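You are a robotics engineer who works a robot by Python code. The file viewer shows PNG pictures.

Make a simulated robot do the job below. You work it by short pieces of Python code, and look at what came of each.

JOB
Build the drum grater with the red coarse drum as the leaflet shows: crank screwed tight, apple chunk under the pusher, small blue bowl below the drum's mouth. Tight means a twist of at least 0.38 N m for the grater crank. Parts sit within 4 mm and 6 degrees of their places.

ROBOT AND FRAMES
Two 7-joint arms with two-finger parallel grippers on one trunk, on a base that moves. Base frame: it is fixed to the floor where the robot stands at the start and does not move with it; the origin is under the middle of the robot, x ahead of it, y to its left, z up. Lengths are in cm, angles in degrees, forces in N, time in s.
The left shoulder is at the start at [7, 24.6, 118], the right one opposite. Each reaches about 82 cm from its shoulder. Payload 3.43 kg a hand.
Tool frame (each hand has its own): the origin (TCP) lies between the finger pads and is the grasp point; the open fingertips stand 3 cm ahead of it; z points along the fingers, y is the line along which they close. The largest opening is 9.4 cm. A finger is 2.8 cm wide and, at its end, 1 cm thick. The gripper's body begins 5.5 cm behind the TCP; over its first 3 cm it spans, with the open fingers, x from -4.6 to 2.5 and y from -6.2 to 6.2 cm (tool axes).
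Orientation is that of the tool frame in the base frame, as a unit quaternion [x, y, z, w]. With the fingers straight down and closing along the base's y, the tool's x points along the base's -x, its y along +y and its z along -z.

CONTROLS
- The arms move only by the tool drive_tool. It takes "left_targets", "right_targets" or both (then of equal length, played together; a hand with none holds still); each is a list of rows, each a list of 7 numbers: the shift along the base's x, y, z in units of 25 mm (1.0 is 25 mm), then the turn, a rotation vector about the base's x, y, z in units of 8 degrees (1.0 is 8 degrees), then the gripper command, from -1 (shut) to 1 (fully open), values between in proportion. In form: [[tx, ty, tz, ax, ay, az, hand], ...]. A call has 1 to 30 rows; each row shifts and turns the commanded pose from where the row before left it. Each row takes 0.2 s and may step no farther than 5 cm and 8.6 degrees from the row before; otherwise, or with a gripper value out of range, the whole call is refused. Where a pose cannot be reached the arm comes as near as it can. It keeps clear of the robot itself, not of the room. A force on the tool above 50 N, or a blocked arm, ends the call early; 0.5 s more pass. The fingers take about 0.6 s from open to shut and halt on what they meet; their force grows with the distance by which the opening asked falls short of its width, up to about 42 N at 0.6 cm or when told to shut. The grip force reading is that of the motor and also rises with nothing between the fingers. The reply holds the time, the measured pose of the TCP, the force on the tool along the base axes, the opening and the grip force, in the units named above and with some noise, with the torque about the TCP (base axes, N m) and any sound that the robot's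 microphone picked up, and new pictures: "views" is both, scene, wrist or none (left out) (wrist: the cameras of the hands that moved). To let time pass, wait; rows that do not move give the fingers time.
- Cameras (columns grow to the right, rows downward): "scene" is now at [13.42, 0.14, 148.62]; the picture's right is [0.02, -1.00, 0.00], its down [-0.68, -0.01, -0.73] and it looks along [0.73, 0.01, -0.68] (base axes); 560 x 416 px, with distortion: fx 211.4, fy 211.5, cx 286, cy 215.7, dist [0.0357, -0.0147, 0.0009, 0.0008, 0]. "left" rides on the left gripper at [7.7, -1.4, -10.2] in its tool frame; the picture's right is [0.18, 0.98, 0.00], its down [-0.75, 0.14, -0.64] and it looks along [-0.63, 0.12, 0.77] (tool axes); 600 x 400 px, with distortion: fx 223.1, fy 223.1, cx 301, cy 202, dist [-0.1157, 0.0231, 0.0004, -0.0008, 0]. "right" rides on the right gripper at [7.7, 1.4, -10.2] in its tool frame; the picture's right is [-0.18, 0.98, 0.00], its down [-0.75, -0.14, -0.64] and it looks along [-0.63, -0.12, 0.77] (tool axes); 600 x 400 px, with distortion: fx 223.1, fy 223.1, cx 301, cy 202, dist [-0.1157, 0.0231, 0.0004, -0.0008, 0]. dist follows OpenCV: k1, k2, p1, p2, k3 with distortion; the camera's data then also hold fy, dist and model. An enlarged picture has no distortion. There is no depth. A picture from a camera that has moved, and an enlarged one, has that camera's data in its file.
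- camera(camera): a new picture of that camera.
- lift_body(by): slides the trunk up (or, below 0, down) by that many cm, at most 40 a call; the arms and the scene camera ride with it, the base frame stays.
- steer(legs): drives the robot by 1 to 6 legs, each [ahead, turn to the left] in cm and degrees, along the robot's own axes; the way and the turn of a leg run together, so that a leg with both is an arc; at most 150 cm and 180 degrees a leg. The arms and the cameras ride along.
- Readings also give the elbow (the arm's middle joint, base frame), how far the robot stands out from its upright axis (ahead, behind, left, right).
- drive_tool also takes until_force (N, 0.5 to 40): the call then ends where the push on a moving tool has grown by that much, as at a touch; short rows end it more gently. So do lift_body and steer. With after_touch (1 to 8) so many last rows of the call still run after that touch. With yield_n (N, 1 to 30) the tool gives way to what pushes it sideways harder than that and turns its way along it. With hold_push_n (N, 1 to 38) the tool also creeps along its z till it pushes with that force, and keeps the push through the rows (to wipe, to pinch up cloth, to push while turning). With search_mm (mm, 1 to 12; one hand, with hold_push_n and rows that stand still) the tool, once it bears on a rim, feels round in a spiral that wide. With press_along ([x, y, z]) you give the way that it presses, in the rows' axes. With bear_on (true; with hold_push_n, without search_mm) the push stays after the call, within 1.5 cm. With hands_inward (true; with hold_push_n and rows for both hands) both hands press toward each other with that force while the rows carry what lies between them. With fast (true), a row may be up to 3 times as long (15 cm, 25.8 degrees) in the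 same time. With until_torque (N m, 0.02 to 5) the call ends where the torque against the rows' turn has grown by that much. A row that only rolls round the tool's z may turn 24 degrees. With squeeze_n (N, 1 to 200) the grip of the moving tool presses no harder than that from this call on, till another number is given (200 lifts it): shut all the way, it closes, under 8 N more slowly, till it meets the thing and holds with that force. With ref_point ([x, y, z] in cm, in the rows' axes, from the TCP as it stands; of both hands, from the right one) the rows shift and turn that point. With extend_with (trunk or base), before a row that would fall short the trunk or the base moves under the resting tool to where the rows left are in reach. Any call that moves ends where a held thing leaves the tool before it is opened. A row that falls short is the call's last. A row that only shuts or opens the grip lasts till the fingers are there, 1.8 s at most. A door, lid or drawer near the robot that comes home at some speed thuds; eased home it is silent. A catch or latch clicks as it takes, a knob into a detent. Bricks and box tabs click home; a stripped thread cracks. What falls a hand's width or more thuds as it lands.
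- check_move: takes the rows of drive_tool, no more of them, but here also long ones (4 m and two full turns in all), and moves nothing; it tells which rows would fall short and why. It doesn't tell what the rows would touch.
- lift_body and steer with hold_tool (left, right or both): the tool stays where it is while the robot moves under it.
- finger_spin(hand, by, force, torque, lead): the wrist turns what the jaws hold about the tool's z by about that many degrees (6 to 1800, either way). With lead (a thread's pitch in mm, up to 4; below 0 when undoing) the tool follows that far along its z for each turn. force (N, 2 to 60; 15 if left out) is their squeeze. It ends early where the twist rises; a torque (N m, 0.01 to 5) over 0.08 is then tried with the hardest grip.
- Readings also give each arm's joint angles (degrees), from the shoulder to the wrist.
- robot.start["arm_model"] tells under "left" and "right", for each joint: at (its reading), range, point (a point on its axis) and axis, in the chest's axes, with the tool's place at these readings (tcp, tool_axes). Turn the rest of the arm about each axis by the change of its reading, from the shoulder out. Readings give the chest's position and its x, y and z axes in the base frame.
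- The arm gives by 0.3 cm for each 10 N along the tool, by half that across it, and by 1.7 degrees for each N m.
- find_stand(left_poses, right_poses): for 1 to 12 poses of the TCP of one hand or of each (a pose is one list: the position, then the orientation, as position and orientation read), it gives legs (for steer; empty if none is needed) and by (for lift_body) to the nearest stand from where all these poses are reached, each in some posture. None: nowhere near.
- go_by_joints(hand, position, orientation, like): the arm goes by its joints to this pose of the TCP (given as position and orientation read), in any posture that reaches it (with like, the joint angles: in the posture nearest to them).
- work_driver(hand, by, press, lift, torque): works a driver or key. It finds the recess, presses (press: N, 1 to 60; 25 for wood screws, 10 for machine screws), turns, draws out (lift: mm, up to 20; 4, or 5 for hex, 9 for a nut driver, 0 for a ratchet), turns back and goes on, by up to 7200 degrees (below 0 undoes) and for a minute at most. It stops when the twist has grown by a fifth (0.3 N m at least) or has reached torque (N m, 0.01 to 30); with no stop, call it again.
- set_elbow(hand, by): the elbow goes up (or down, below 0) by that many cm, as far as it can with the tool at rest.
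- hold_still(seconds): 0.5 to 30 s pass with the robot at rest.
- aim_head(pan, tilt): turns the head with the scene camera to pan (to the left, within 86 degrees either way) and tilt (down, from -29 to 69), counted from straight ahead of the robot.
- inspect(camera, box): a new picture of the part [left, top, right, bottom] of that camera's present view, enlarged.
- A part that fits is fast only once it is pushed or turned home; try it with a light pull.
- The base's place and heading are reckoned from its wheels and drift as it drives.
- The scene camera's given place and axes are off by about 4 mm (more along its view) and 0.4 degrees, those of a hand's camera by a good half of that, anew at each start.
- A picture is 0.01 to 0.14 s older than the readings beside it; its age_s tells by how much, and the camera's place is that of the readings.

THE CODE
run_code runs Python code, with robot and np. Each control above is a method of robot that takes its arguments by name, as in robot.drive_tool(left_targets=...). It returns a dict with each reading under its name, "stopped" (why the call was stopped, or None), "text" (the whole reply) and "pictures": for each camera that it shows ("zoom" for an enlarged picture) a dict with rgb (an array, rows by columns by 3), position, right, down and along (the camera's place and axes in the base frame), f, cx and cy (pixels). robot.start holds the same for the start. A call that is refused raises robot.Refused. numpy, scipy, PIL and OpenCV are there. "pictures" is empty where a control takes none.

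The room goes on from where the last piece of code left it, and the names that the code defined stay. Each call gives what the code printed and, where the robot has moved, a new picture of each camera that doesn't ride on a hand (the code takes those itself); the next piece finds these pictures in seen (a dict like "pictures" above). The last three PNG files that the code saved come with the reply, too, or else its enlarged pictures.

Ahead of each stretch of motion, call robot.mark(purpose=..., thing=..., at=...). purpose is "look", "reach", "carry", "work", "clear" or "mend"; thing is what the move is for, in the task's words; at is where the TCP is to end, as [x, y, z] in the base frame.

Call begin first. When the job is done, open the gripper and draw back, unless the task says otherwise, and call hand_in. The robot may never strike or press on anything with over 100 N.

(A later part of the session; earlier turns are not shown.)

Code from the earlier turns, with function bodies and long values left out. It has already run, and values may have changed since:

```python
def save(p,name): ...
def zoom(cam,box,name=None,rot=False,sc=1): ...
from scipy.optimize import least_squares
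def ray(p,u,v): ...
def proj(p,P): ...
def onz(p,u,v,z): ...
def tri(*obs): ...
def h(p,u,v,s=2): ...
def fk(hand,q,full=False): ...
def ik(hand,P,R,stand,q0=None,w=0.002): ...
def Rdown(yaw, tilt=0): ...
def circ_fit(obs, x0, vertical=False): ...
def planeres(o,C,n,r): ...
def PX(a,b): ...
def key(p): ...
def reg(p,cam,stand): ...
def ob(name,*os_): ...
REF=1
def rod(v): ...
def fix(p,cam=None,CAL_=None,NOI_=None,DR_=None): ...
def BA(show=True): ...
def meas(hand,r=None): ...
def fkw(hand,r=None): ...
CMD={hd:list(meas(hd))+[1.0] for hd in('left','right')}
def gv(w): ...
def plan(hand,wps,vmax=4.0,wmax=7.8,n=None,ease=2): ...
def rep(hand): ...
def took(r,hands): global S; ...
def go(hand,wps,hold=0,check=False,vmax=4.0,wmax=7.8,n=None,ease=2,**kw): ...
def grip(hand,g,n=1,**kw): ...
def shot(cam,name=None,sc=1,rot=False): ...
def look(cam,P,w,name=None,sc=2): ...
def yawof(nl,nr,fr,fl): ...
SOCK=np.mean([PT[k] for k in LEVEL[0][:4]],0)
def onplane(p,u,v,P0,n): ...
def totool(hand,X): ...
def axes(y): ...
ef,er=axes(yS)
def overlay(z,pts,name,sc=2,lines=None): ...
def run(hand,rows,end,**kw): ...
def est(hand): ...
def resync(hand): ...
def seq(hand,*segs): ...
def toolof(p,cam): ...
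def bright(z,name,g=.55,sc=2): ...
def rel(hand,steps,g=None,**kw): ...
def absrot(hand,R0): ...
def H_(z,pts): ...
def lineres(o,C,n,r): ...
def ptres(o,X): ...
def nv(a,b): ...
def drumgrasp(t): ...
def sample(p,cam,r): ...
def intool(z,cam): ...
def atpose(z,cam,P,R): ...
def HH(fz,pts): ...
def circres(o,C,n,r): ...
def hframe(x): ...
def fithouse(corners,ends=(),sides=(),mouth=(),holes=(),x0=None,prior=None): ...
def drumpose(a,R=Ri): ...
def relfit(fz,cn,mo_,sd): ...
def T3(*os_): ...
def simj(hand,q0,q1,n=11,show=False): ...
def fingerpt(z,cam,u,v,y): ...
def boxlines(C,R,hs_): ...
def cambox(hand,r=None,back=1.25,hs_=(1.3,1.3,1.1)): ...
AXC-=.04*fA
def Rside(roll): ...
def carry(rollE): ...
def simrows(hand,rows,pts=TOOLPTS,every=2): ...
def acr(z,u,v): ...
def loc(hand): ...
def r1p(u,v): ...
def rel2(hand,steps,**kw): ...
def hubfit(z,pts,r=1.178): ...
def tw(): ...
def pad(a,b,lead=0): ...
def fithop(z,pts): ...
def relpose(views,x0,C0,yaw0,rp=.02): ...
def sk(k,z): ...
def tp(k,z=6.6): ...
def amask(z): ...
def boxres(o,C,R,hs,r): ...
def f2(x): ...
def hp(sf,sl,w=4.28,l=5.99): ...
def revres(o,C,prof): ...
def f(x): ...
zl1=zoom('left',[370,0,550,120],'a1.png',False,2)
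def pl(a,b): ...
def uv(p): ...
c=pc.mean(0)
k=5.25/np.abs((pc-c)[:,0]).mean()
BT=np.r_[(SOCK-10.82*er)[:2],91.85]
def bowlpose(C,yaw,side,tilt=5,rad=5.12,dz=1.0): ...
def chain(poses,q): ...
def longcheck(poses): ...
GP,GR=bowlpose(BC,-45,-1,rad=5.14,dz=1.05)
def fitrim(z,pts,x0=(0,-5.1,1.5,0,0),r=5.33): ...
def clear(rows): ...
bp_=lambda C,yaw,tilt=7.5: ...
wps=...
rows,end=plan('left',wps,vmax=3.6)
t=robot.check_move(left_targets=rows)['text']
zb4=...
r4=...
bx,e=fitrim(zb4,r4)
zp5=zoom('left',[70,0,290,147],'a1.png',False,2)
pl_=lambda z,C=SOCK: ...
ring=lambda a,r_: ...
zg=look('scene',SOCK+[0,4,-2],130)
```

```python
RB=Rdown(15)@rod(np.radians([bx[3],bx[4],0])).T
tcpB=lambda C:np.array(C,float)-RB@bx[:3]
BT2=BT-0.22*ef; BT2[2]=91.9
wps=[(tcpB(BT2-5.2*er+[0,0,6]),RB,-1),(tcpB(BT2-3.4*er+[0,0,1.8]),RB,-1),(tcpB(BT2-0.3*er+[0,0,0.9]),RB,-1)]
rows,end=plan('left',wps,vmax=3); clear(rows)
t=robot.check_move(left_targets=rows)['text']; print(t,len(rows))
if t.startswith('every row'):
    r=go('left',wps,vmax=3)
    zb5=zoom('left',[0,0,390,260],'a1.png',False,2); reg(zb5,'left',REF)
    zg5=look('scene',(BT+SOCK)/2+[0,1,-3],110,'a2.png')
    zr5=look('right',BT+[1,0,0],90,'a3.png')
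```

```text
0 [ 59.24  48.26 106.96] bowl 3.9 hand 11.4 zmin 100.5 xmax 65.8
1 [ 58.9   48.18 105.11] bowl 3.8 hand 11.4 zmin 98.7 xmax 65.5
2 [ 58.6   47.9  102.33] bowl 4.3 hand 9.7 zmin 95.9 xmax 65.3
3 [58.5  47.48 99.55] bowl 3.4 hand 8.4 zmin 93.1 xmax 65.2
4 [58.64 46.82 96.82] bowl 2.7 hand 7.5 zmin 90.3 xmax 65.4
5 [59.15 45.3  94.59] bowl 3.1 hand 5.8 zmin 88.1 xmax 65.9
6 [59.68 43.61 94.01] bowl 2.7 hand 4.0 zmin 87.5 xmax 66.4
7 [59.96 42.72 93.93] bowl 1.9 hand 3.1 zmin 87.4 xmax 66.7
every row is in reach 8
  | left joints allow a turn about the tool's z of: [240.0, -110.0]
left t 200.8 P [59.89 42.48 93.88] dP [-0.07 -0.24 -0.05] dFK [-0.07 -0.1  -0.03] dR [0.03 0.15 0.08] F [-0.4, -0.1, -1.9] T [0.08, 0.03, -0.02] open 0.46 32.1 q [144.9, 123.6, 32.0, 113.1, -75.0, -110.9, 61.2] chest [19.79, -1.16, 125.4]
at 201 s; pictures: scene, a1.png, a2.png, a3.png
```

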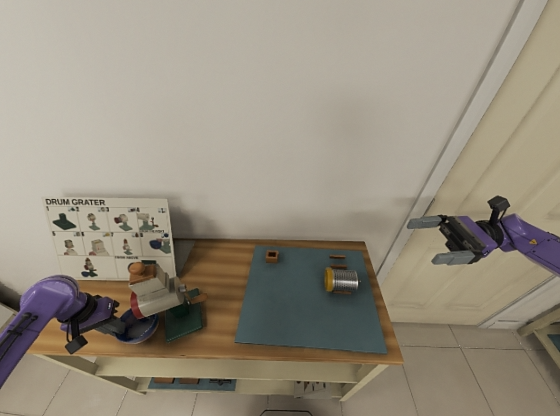

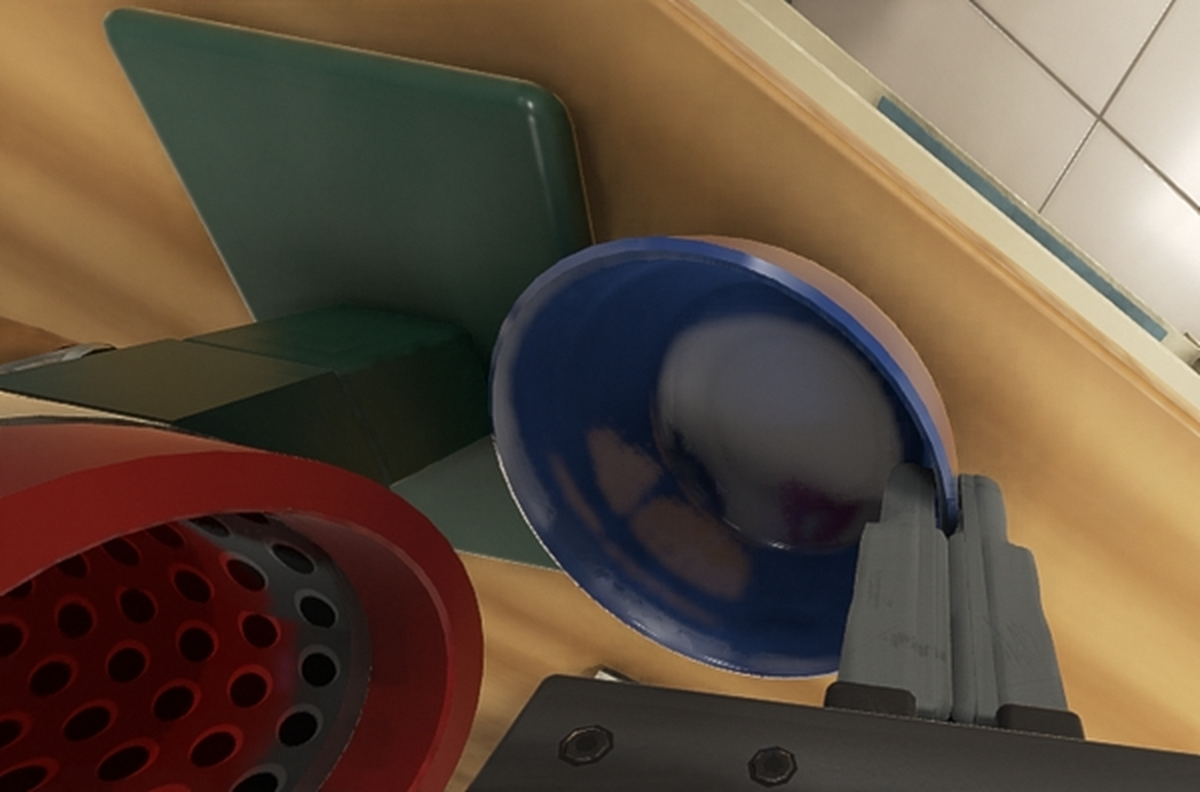

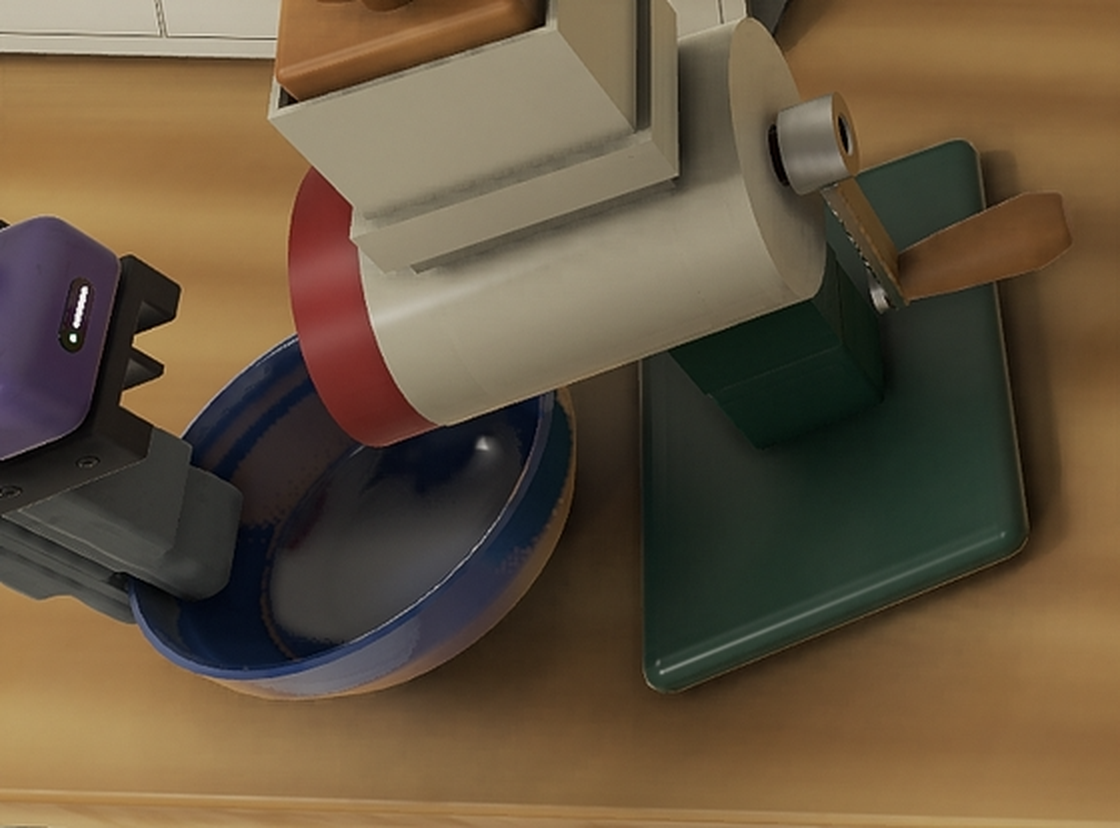

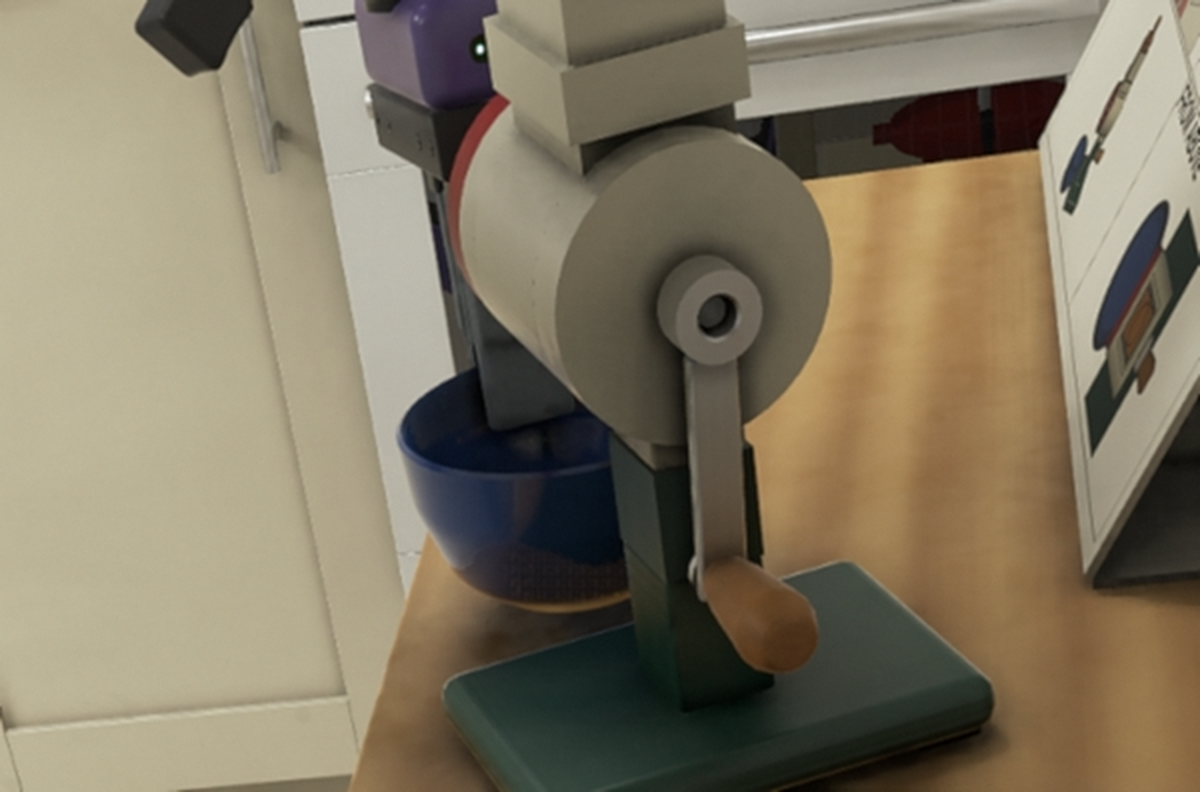

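```python
def boxres2(o,C,R,hs,r):
    O,d=ray(*o); O=R.T@(O-C); d=R.T@d; t0=-O@d; t=t0+np.linspace(-10,10,2001); X=O+t[:,None]*d
    q=np.abs(X)-(np.array(hs)-r); sd=np.linalg.norm(np.maximum(q,0),axis=1)+np.minimum(q.max(1),0)
    return sd.min()-r
def fitbowl(V,z0=6.3,wz=0.0):
    def f(x):
        R=rod([0,0,np.radians(x[3])]); out=[]
        for i,(fz,ps,bs) in enumerate(V):
            C=np.r_[SOCK[:2],86.5]+x[9+3*i:12+3*i]
            out+=[boxres2(h(fz,*p),C+[0,0,x[6]],R,x[4:7],x[7]) for p in ps]
            Cb=C+R@x[:3]
            out+=[np.linalg.norm(onz(*h(fz,*p),Cb[2])-Cb)-x[8] for p in bs]
            out+=list(x[9+3*i:12+3*i]*.05)
        return np.r_[out,(x[4]-6.92)*.5,(x[5]-5.25)*.5,(x[6]-.7)*.05,(x[7]-.5)*.05,(x[8]-5.33)*.5,(x[2]-z0)*wz]
    s=least_squares(f,np.r_[0,11,z0,17.4,6.92,5.25,.7,.5,5.33,np.zeros(3*len(V))]); return s.x,np.abs(s.fun).max()
V5=[(fix(zb5),[(105,25),(125,8),(250,28),(400,56),(525,80),(558,96),(572,122),(583,180),(593,235),(130,84),(190,198),(250,313),(465,552),(510,561),(555,569)],
     [(489,400),(498,338),(530,285),(580,251),(640,237),(500,465),(530,527),(580,588),(650,640),(720,668),(790,678),(830,675)]),
    (fix(zg5),[(640,380),(641,520),(643,665),(652,687),(672,693),(800,642),(930,590),(1015,554),(1029,533),(1015,420),(998,290),(984,190),(975,150),(955,139),(900,159),(865,172)],
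     [(131,595),(140,630),(170,660),(230,678),(300,671),(380,637),(460,578),(520,505),(548,445),(556,400),(290,338),(240,376),(195,420)]),
    (fix(zr5),[(444,692),(458,675),(540,650),(625,625),(790,575),(842,562),(900,603),(985,674),(996,700),(985,722),(900,755),(830,781),(450,725),(490,775)],
     [(398,438),(410,408),(440,385),(470,371),(410,459),(460,473),(530,478),(600,471)])]
x,e=fitbowl(V5); print(x,e); XB=x.copy()
for i in range(3):
    x_,e=fitbowl([V5[j] for j in range(3) if j!=i]); print(i,x_[:9],e)
```

```text
[-0.13 10.91  6.42 17.44  7.02  5.25  0.9   0.78  5.26 -0.32  0.02 -0.07 -0.21 -0.12  0.33  0.07 -1.29 -0.14] 0.27482089961826706
0 [-0.1  10.87  6.46 17.52  7.01  5.27  0.9   0.81  5.27] 0.27407794666438434
1 [-0.09 10.94  6.48 17.45  7.    5.21  0.95  0.8   5.29] 0.2609658101149508
2 [-0.17 10.9   6.35 17.39  7.02  5.25  0.85  0.7   5.25] 0.07946896018069527
at 201 s; pictures: none, as the robot has not moved
```

```python
d=0.13*ef+0.07*er
r=rel2('left',[(d+[0,0,-0.6],0,3,-1),([0,0,-0.8],0,6,-1)],until_force=3)
print(r['stopped'],r['left_position'],r['left_contact_force'])
zb6=zoom('left',[0,0,390,260],'a1.png',False,2); reg(zb6,'left',REF)
zg6=look('scene',(BT+SOCK)/2+[0,1,-3],110,'a2.png')
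```

```text
STOPPED: stopped in row 9 (left hand): the force on the tool changed by as much as was asked; the commanded pose now lies on the row's line, as far along as the tool got
  | left joints allow a turn about the tool's z of: [240.0, -110.0]
  | stopped in row 9 (left hand): the force on the tool changed by as much as was asked; the commanded pose now lies on the row's line, as far along as the tool got
left t 203.2 P [60.04 42.49 92.8 ] dP [-0.06 -0.2   0.27] dFK [-0.05 -0.07  0.32] dR [-0.09  0.14  0.08] F [0.2, 0.2, -2.1] T [0.03, 0.02, 0.03] open 0.46 31.7 q [145.5, 123.4, 30.0, 111.9, -76.6, -108.8, 59.8] chest [19.79, -1.17, 125.4]
stopped in row 9 (left hand): the force on the tool changed by as much as was asked; the commanded pose now lies on the row's line, as far along as the tool got [60.04, 42.49, 92.8] [0.2, 0.2, -2.1]
at 203 s; pictures: scene, a1.png, a2.png
```

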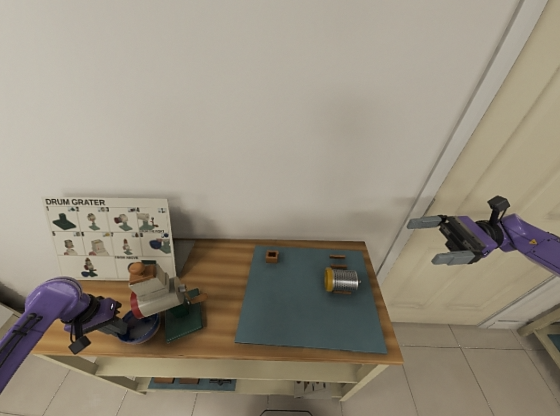

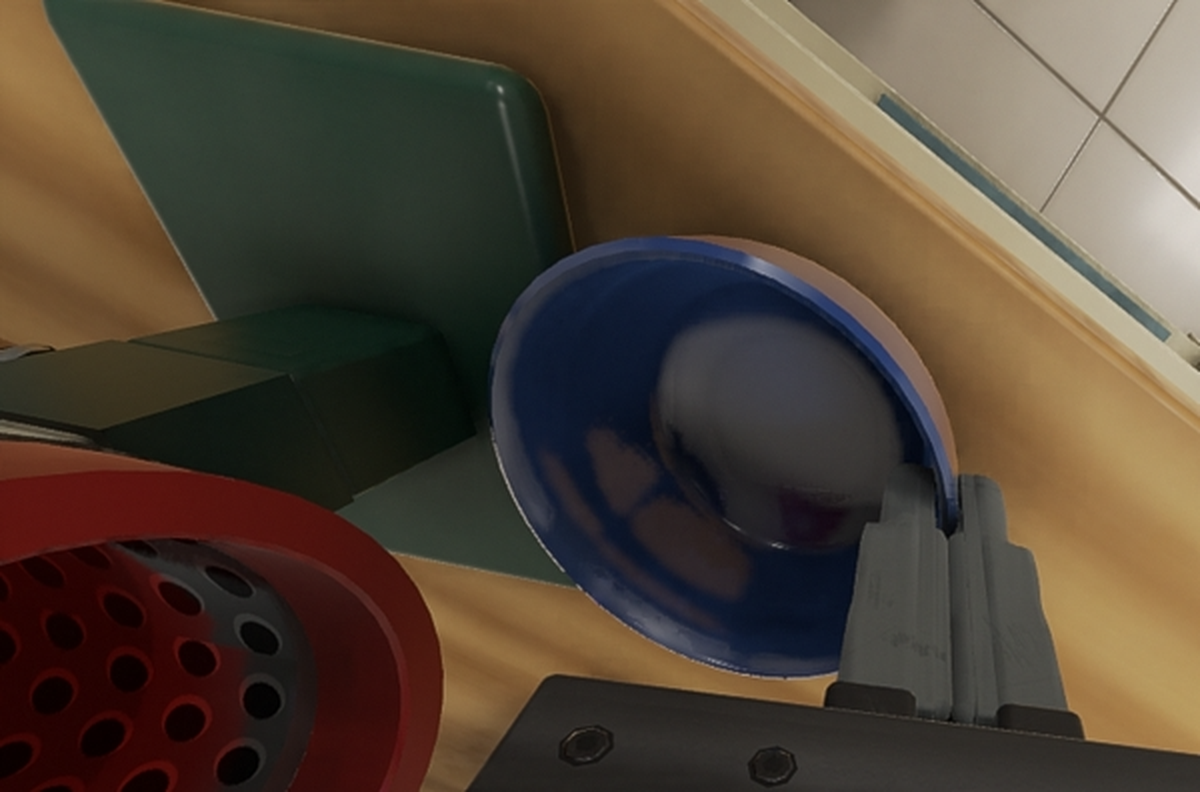

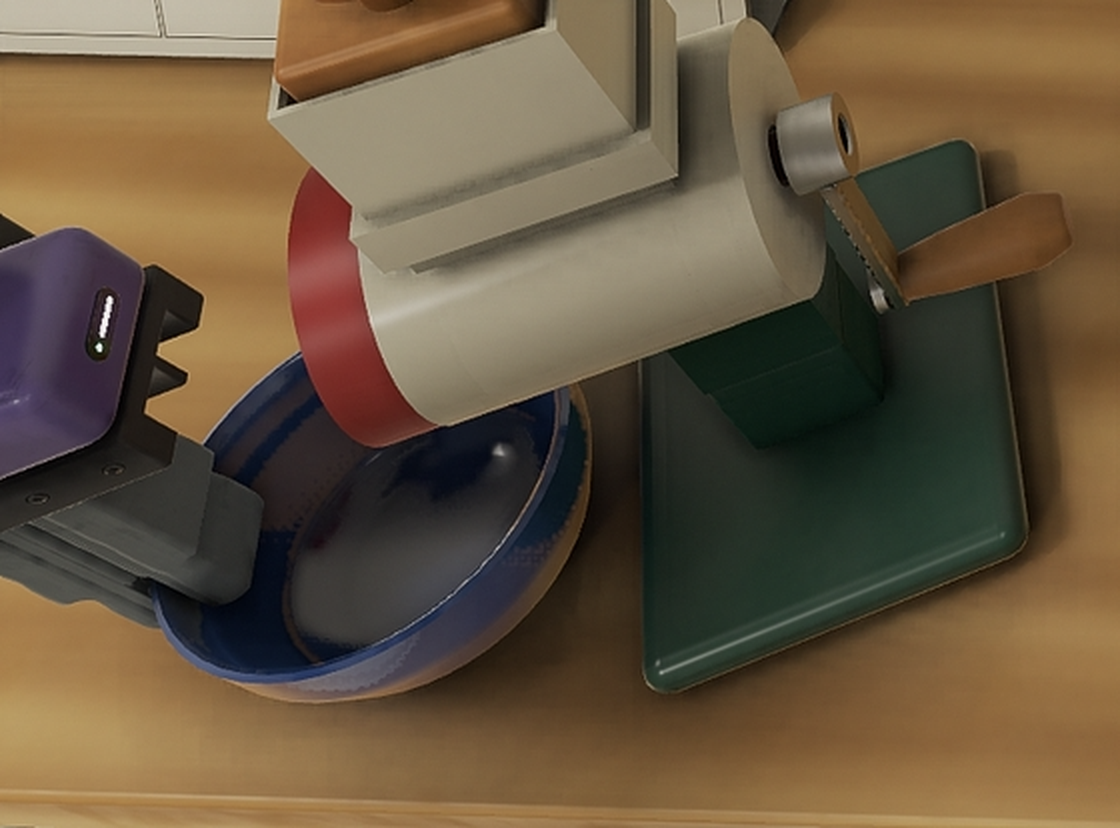

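```python
V6=[(fix(zb6),[(200,11),(350,38),(495,63),(530,82),(546,110),(560,180),(574,248),(70,50),(140,180),(212,312),(400,553),(480,569),(565,585)],V5[0][2]),
    (fix(zg6),V5[1][1],[(153,600),(162,635),(192,664),(250,682),(320,674),(400,640),(480,580),(535,512),(563,448),(570,405),(298,353),(250,389),(210,432)])]
x,e=fitbowl(V6,5.4); print(x,e)
x,e=fitbowl(V6,5.42,1); print(x,e)
```

```text
[ 0.01 10.89  5.36 17.35  7.02  5.24  0.8   0.65  5.25 -0.23  0.07 -0.07 -0.17 -0.12  0.44] 0.08055700045013658
[ 0.01 10.9   5.41 17.37  7.04  5.25  0.83  0.68  5.26 -0.21  0.05 -0.13 -0.12 -0.07  0.3 ] 0.07924481415471174
at 203 s; pictures: none, as the robot has not moved
```

```python
P,R,_=CMD['left']; print(P)
END=P-14*R[:,2]-9*er+[-1,0,0]
robot.mark(purpose='clear',thing='small blue bowl',at=[float(x) for x in END])
r=grip('left',gv(2.4),n=2,squeeze_n=200)
wps=[(P-4.0*R[:,2],R,gv(2.4)),(P-8*R[:,2]-2*er,R,gv(3.5)),(END,R,1)]
rows,end=plan('left',wps,vmax=3)
t=robot.check_move(left_targets=rows)['text']; print(t,len(rows))
if t.startswith('every row'):
    r=go('left',wps,vmax=3,hold=1)
    p=shot('left','a1.png',2)
    zg7=look('scene',(BT+SOCK)/2+[0,1,2],130,'a2.png')
    zr7=look('right',SOCK+[0,2,5],150,'a3.png')
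```

```text
[60.04 42.49 92.8 ]
  | left_mean force: [-0.01, -0.09, -0.15]
  | right_mean force: [0.0, -0.07, 0.05]
  | left joints allow a turn about the tool's z of: [240.0, -110.0]
left t 203.9 P [60.05 42.5  92.8 ] dP [0.01 0.01 0.  ] dFK [0.05 0.12 0.02] dR [0. 0. 0.] F [-1.2, 0.7, 0.9] T [0.03, 0.03, -0.01] open 2.37 0.0 q [145.6, 123.4, 29.9, 111.8, -76.6, -108.7, 59.8] chest [19.77, -1.18, 125.41]
every row is in reach 9
  | left joints allow a turn about the tool's z of: [250.0, -120.0]
left t 206.2 P [ 55.89  52.88 106.63] dP [-0.17  0.04 -0.06] dFK [-0.11  0.14 -0.07] dR [-0.03  0.23  0.1 ] F [-0.2, -0.4, 0.6] T [0.01, 0.01, 0.02] open 9.39 0.0 q [132.8, 121.6, 65.0, 107.3, -47.0, -137.5, 64.0] chest [19.76, -1.18, 125.37]
at 206 s; pictures: scene, a1.png, a2.png, a3.png
```

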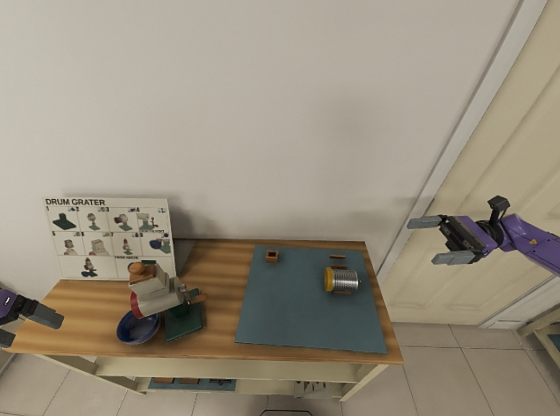

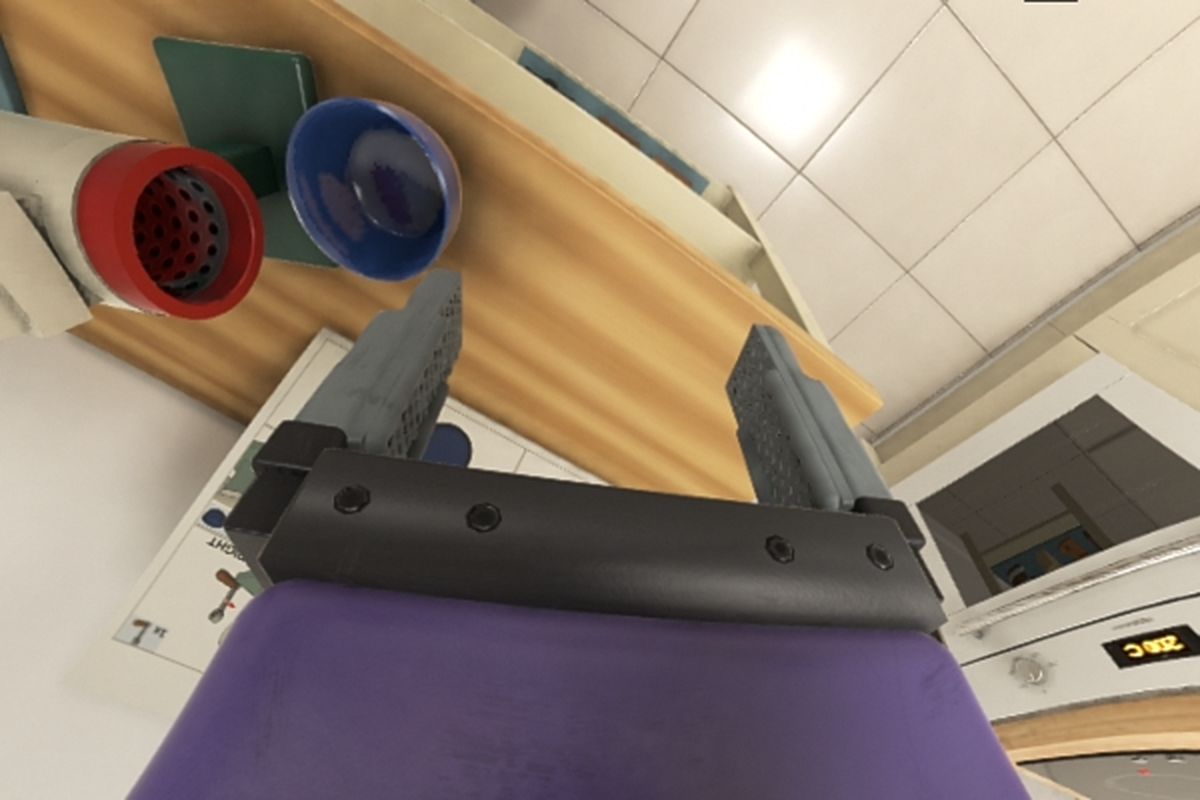

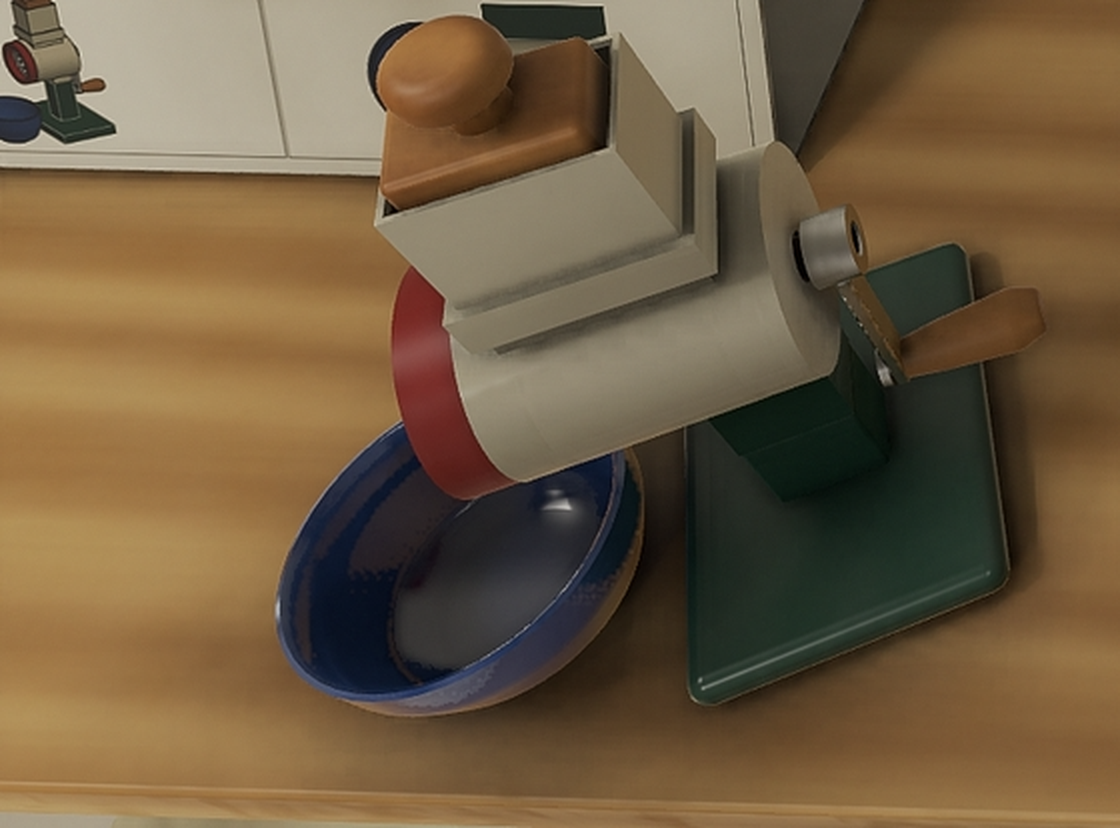

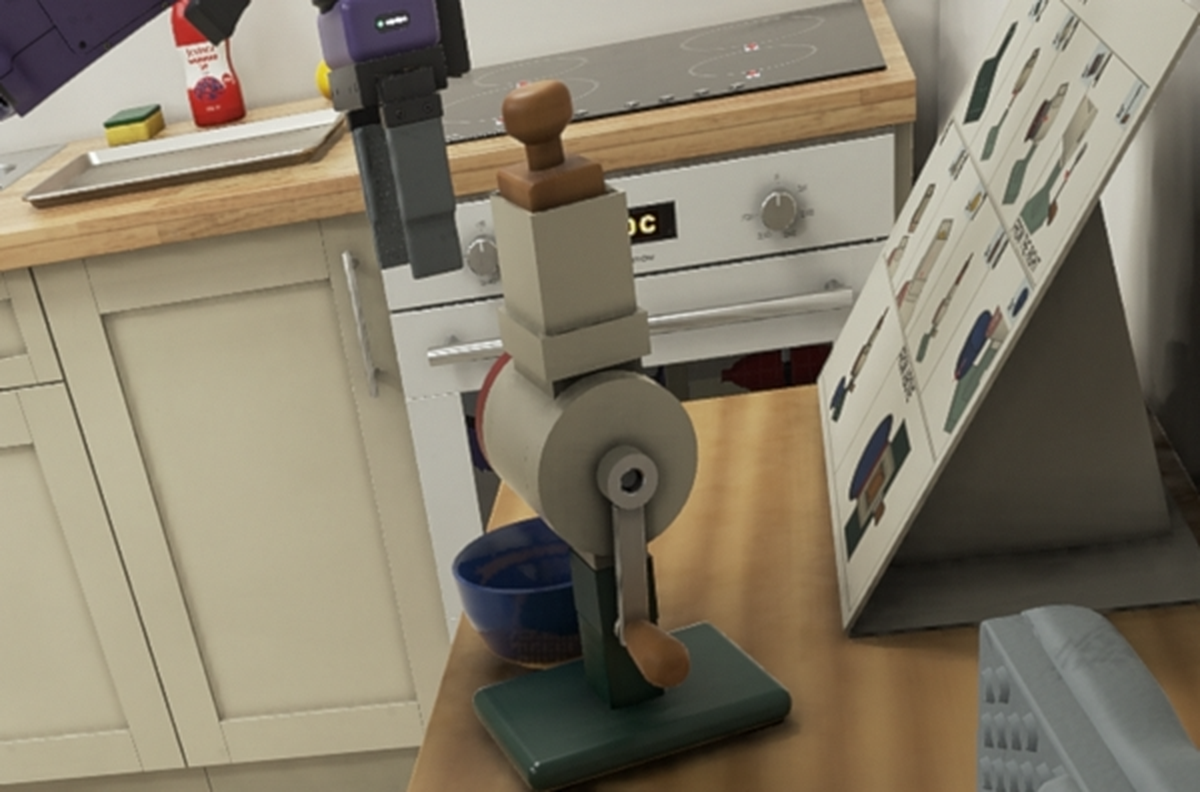

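```python
zb8=zoom('left',[20,0,260,160],'a1.png',False,2); reg(zb8,'left',REF)
zf=zoom('scene',[70,252,110,282],'a2.png',False,2)
zc=look('scene',AXC+4*er+[0,0,-1],50,'a3.png')
fz=fix(zl1)
print('leaflet housing back',((np.array([uv(p) for p in [(385,491),(493,563)]])-c)*k))
print('leaflet hub',((np.array([uv(p) for p in [(413,519),(446,540),(422,566),(391,545)]])-c)*k),'handle end',((np.array([uv(p) for p in [(327,620),(346,634)]])-c)*k))
```

```text
leaflet housing back [[ 2.69 -3.68]
 [ 2.77  3.84]]
leaflet hub [[ 3.03 -1.26]
 [ 3.01  1.02]
 [ 4.41  1.07]
 [ 4.4  -1.14]] handle end [[ 8.55 -0.8 ]
 [ 8.55  0.66]]
at 206 s; pictures: a1.png, a2.png, a3.png
```

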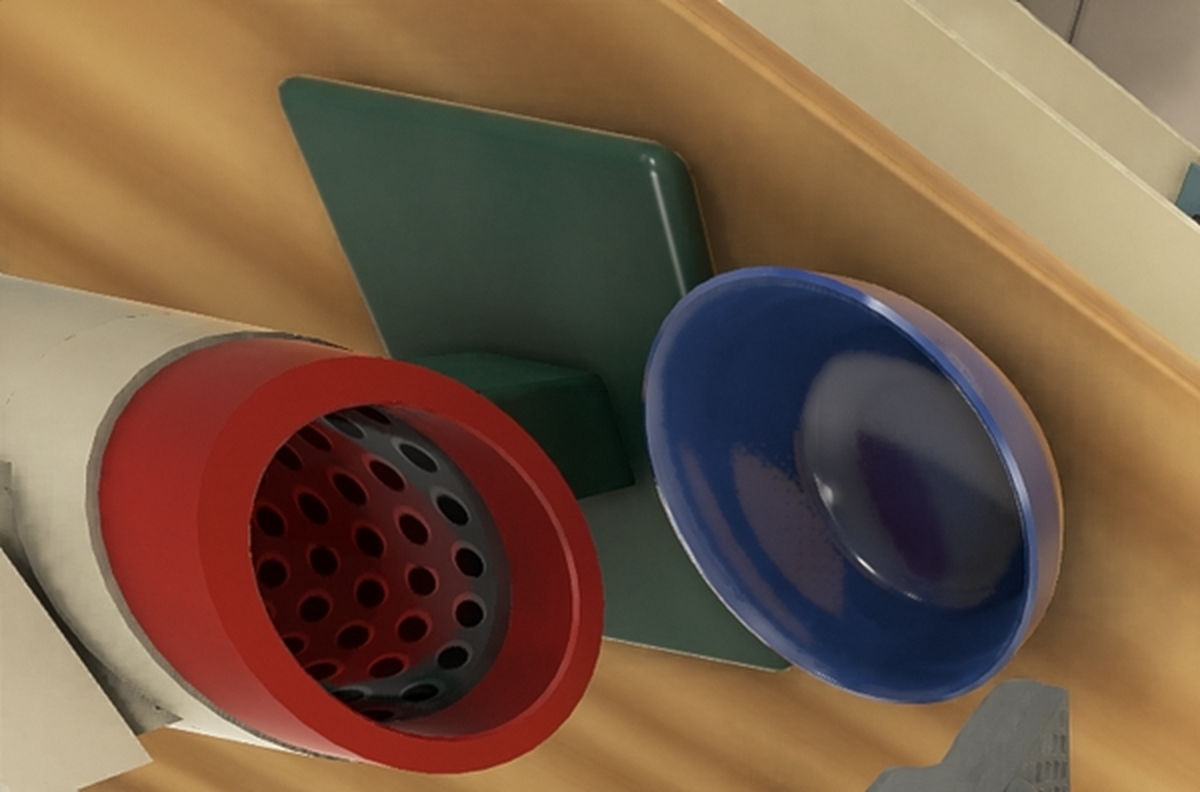

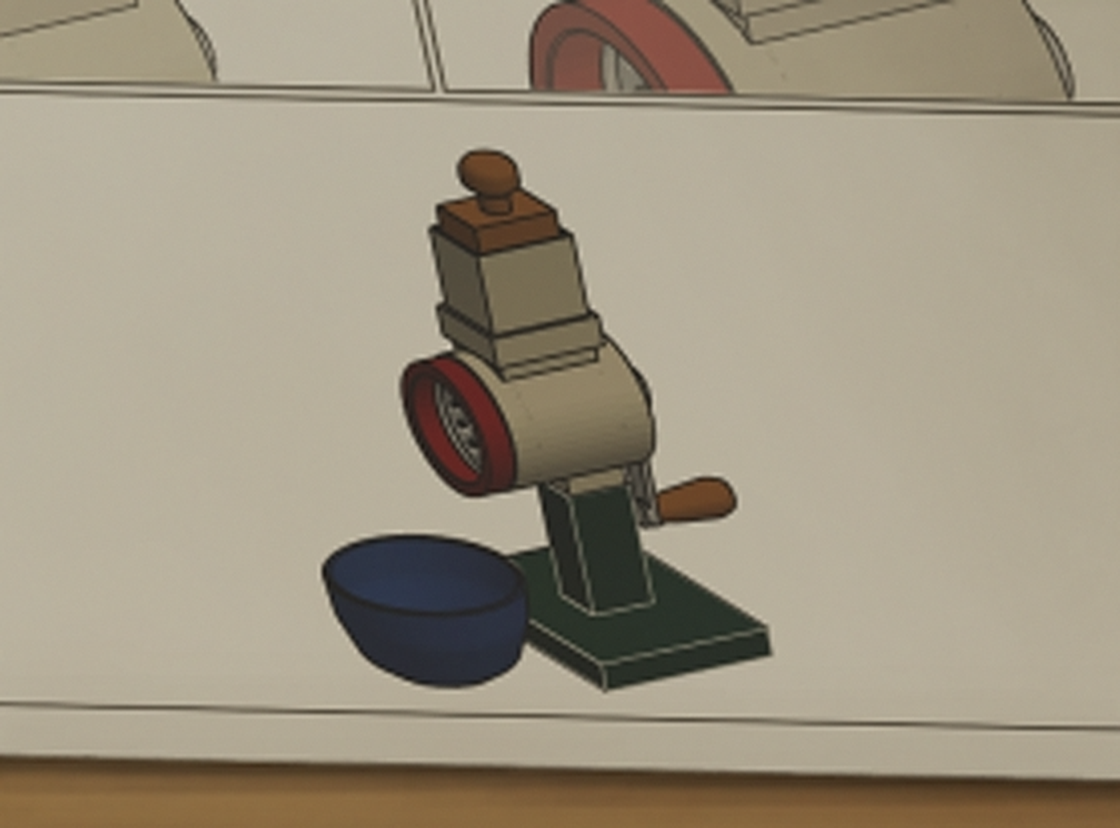

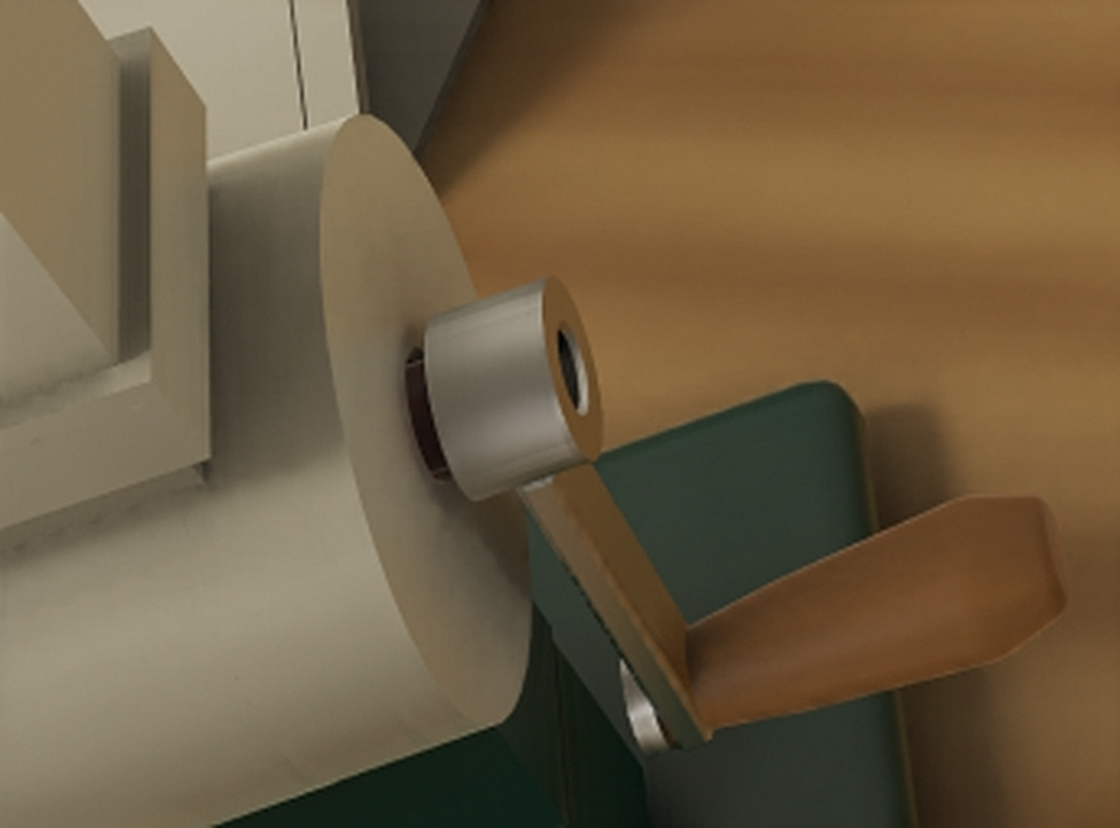

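```python
V8=[(fix(zb8),[(279,92),(297,76),(400,94),(550,122),(655,141),(682,157),(694,185),(705,230),(715,273),(300,148),(340,245),(383,347),(612,639),(700,655),(775,670)],
     [(644,395),(654,340),(682,296),(725,272),(775,266),(655,470),(690,555),(745,628),(810,678),(870,698),(920,703),(965,693)]),
    (fix(zg7),[(684,440),(686,560),(688,685),(695,701),(712,706),(820,663),(930,618),(998,591),(1009,575),(998,480),(986,385),(972,290),(964,253),(947,243),(900,260),(872,270)],
     [(275,612),(284,652),(310,682),(360,701),(420,695),(480,668),(548,615),(598,550),(621,495),(626,462),(400,423),(345,465),(300,525),(281,570)])]
print(fitbowl(V8,5.4))
fc=fix(zc)
back=[(358,114),(333,140),(321,220),(333,350),(365,500),(420,645),(480,722),(515,708),(531,620),(465,262),(420,165),(385,122)]
hub=[(552,277),(542,305),(548,370),(568,435),(592,463),(604,430),(596,365),(575,302)]
def f(x):
    C=AXC+x[0]*er+x[1]*ef+[0,0,x[2]]; C2=C+x[4]*er
    return np.r_[[np.linalg.norm(onplane(*h(fc,*p),C,er)-C)-x[3] for p in back],[np.linalg.norm(onplane(*h(fc,*p),C2,er)-C2)-x[5] for p in hub],x[2]*.3]
s=least_squares(f,[2.7,0,0,3.8,1.7,1.1]); print('back face a, radius, hub outer face beyond back',s.x,np.abs(s.fun).max())
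```

```text
(array([-0.03, 10.92,  5.39, 17.53,  7.01,  5.22,  0.84,  0.65,  5.25, -0.23,  0.1 , -0.02, -0.2 , -0.11,  0.41]), np.float64(0.11325657458248717))
back face a, radius, hub outer face beyond back [ 2.78 -0.03  0.02  3.89  1.69  1.26] 0.1474229455941325
at 206 s; pictures: none, as the robot has not moved
```

Request:
hand_in()

```text
Handed in.
```

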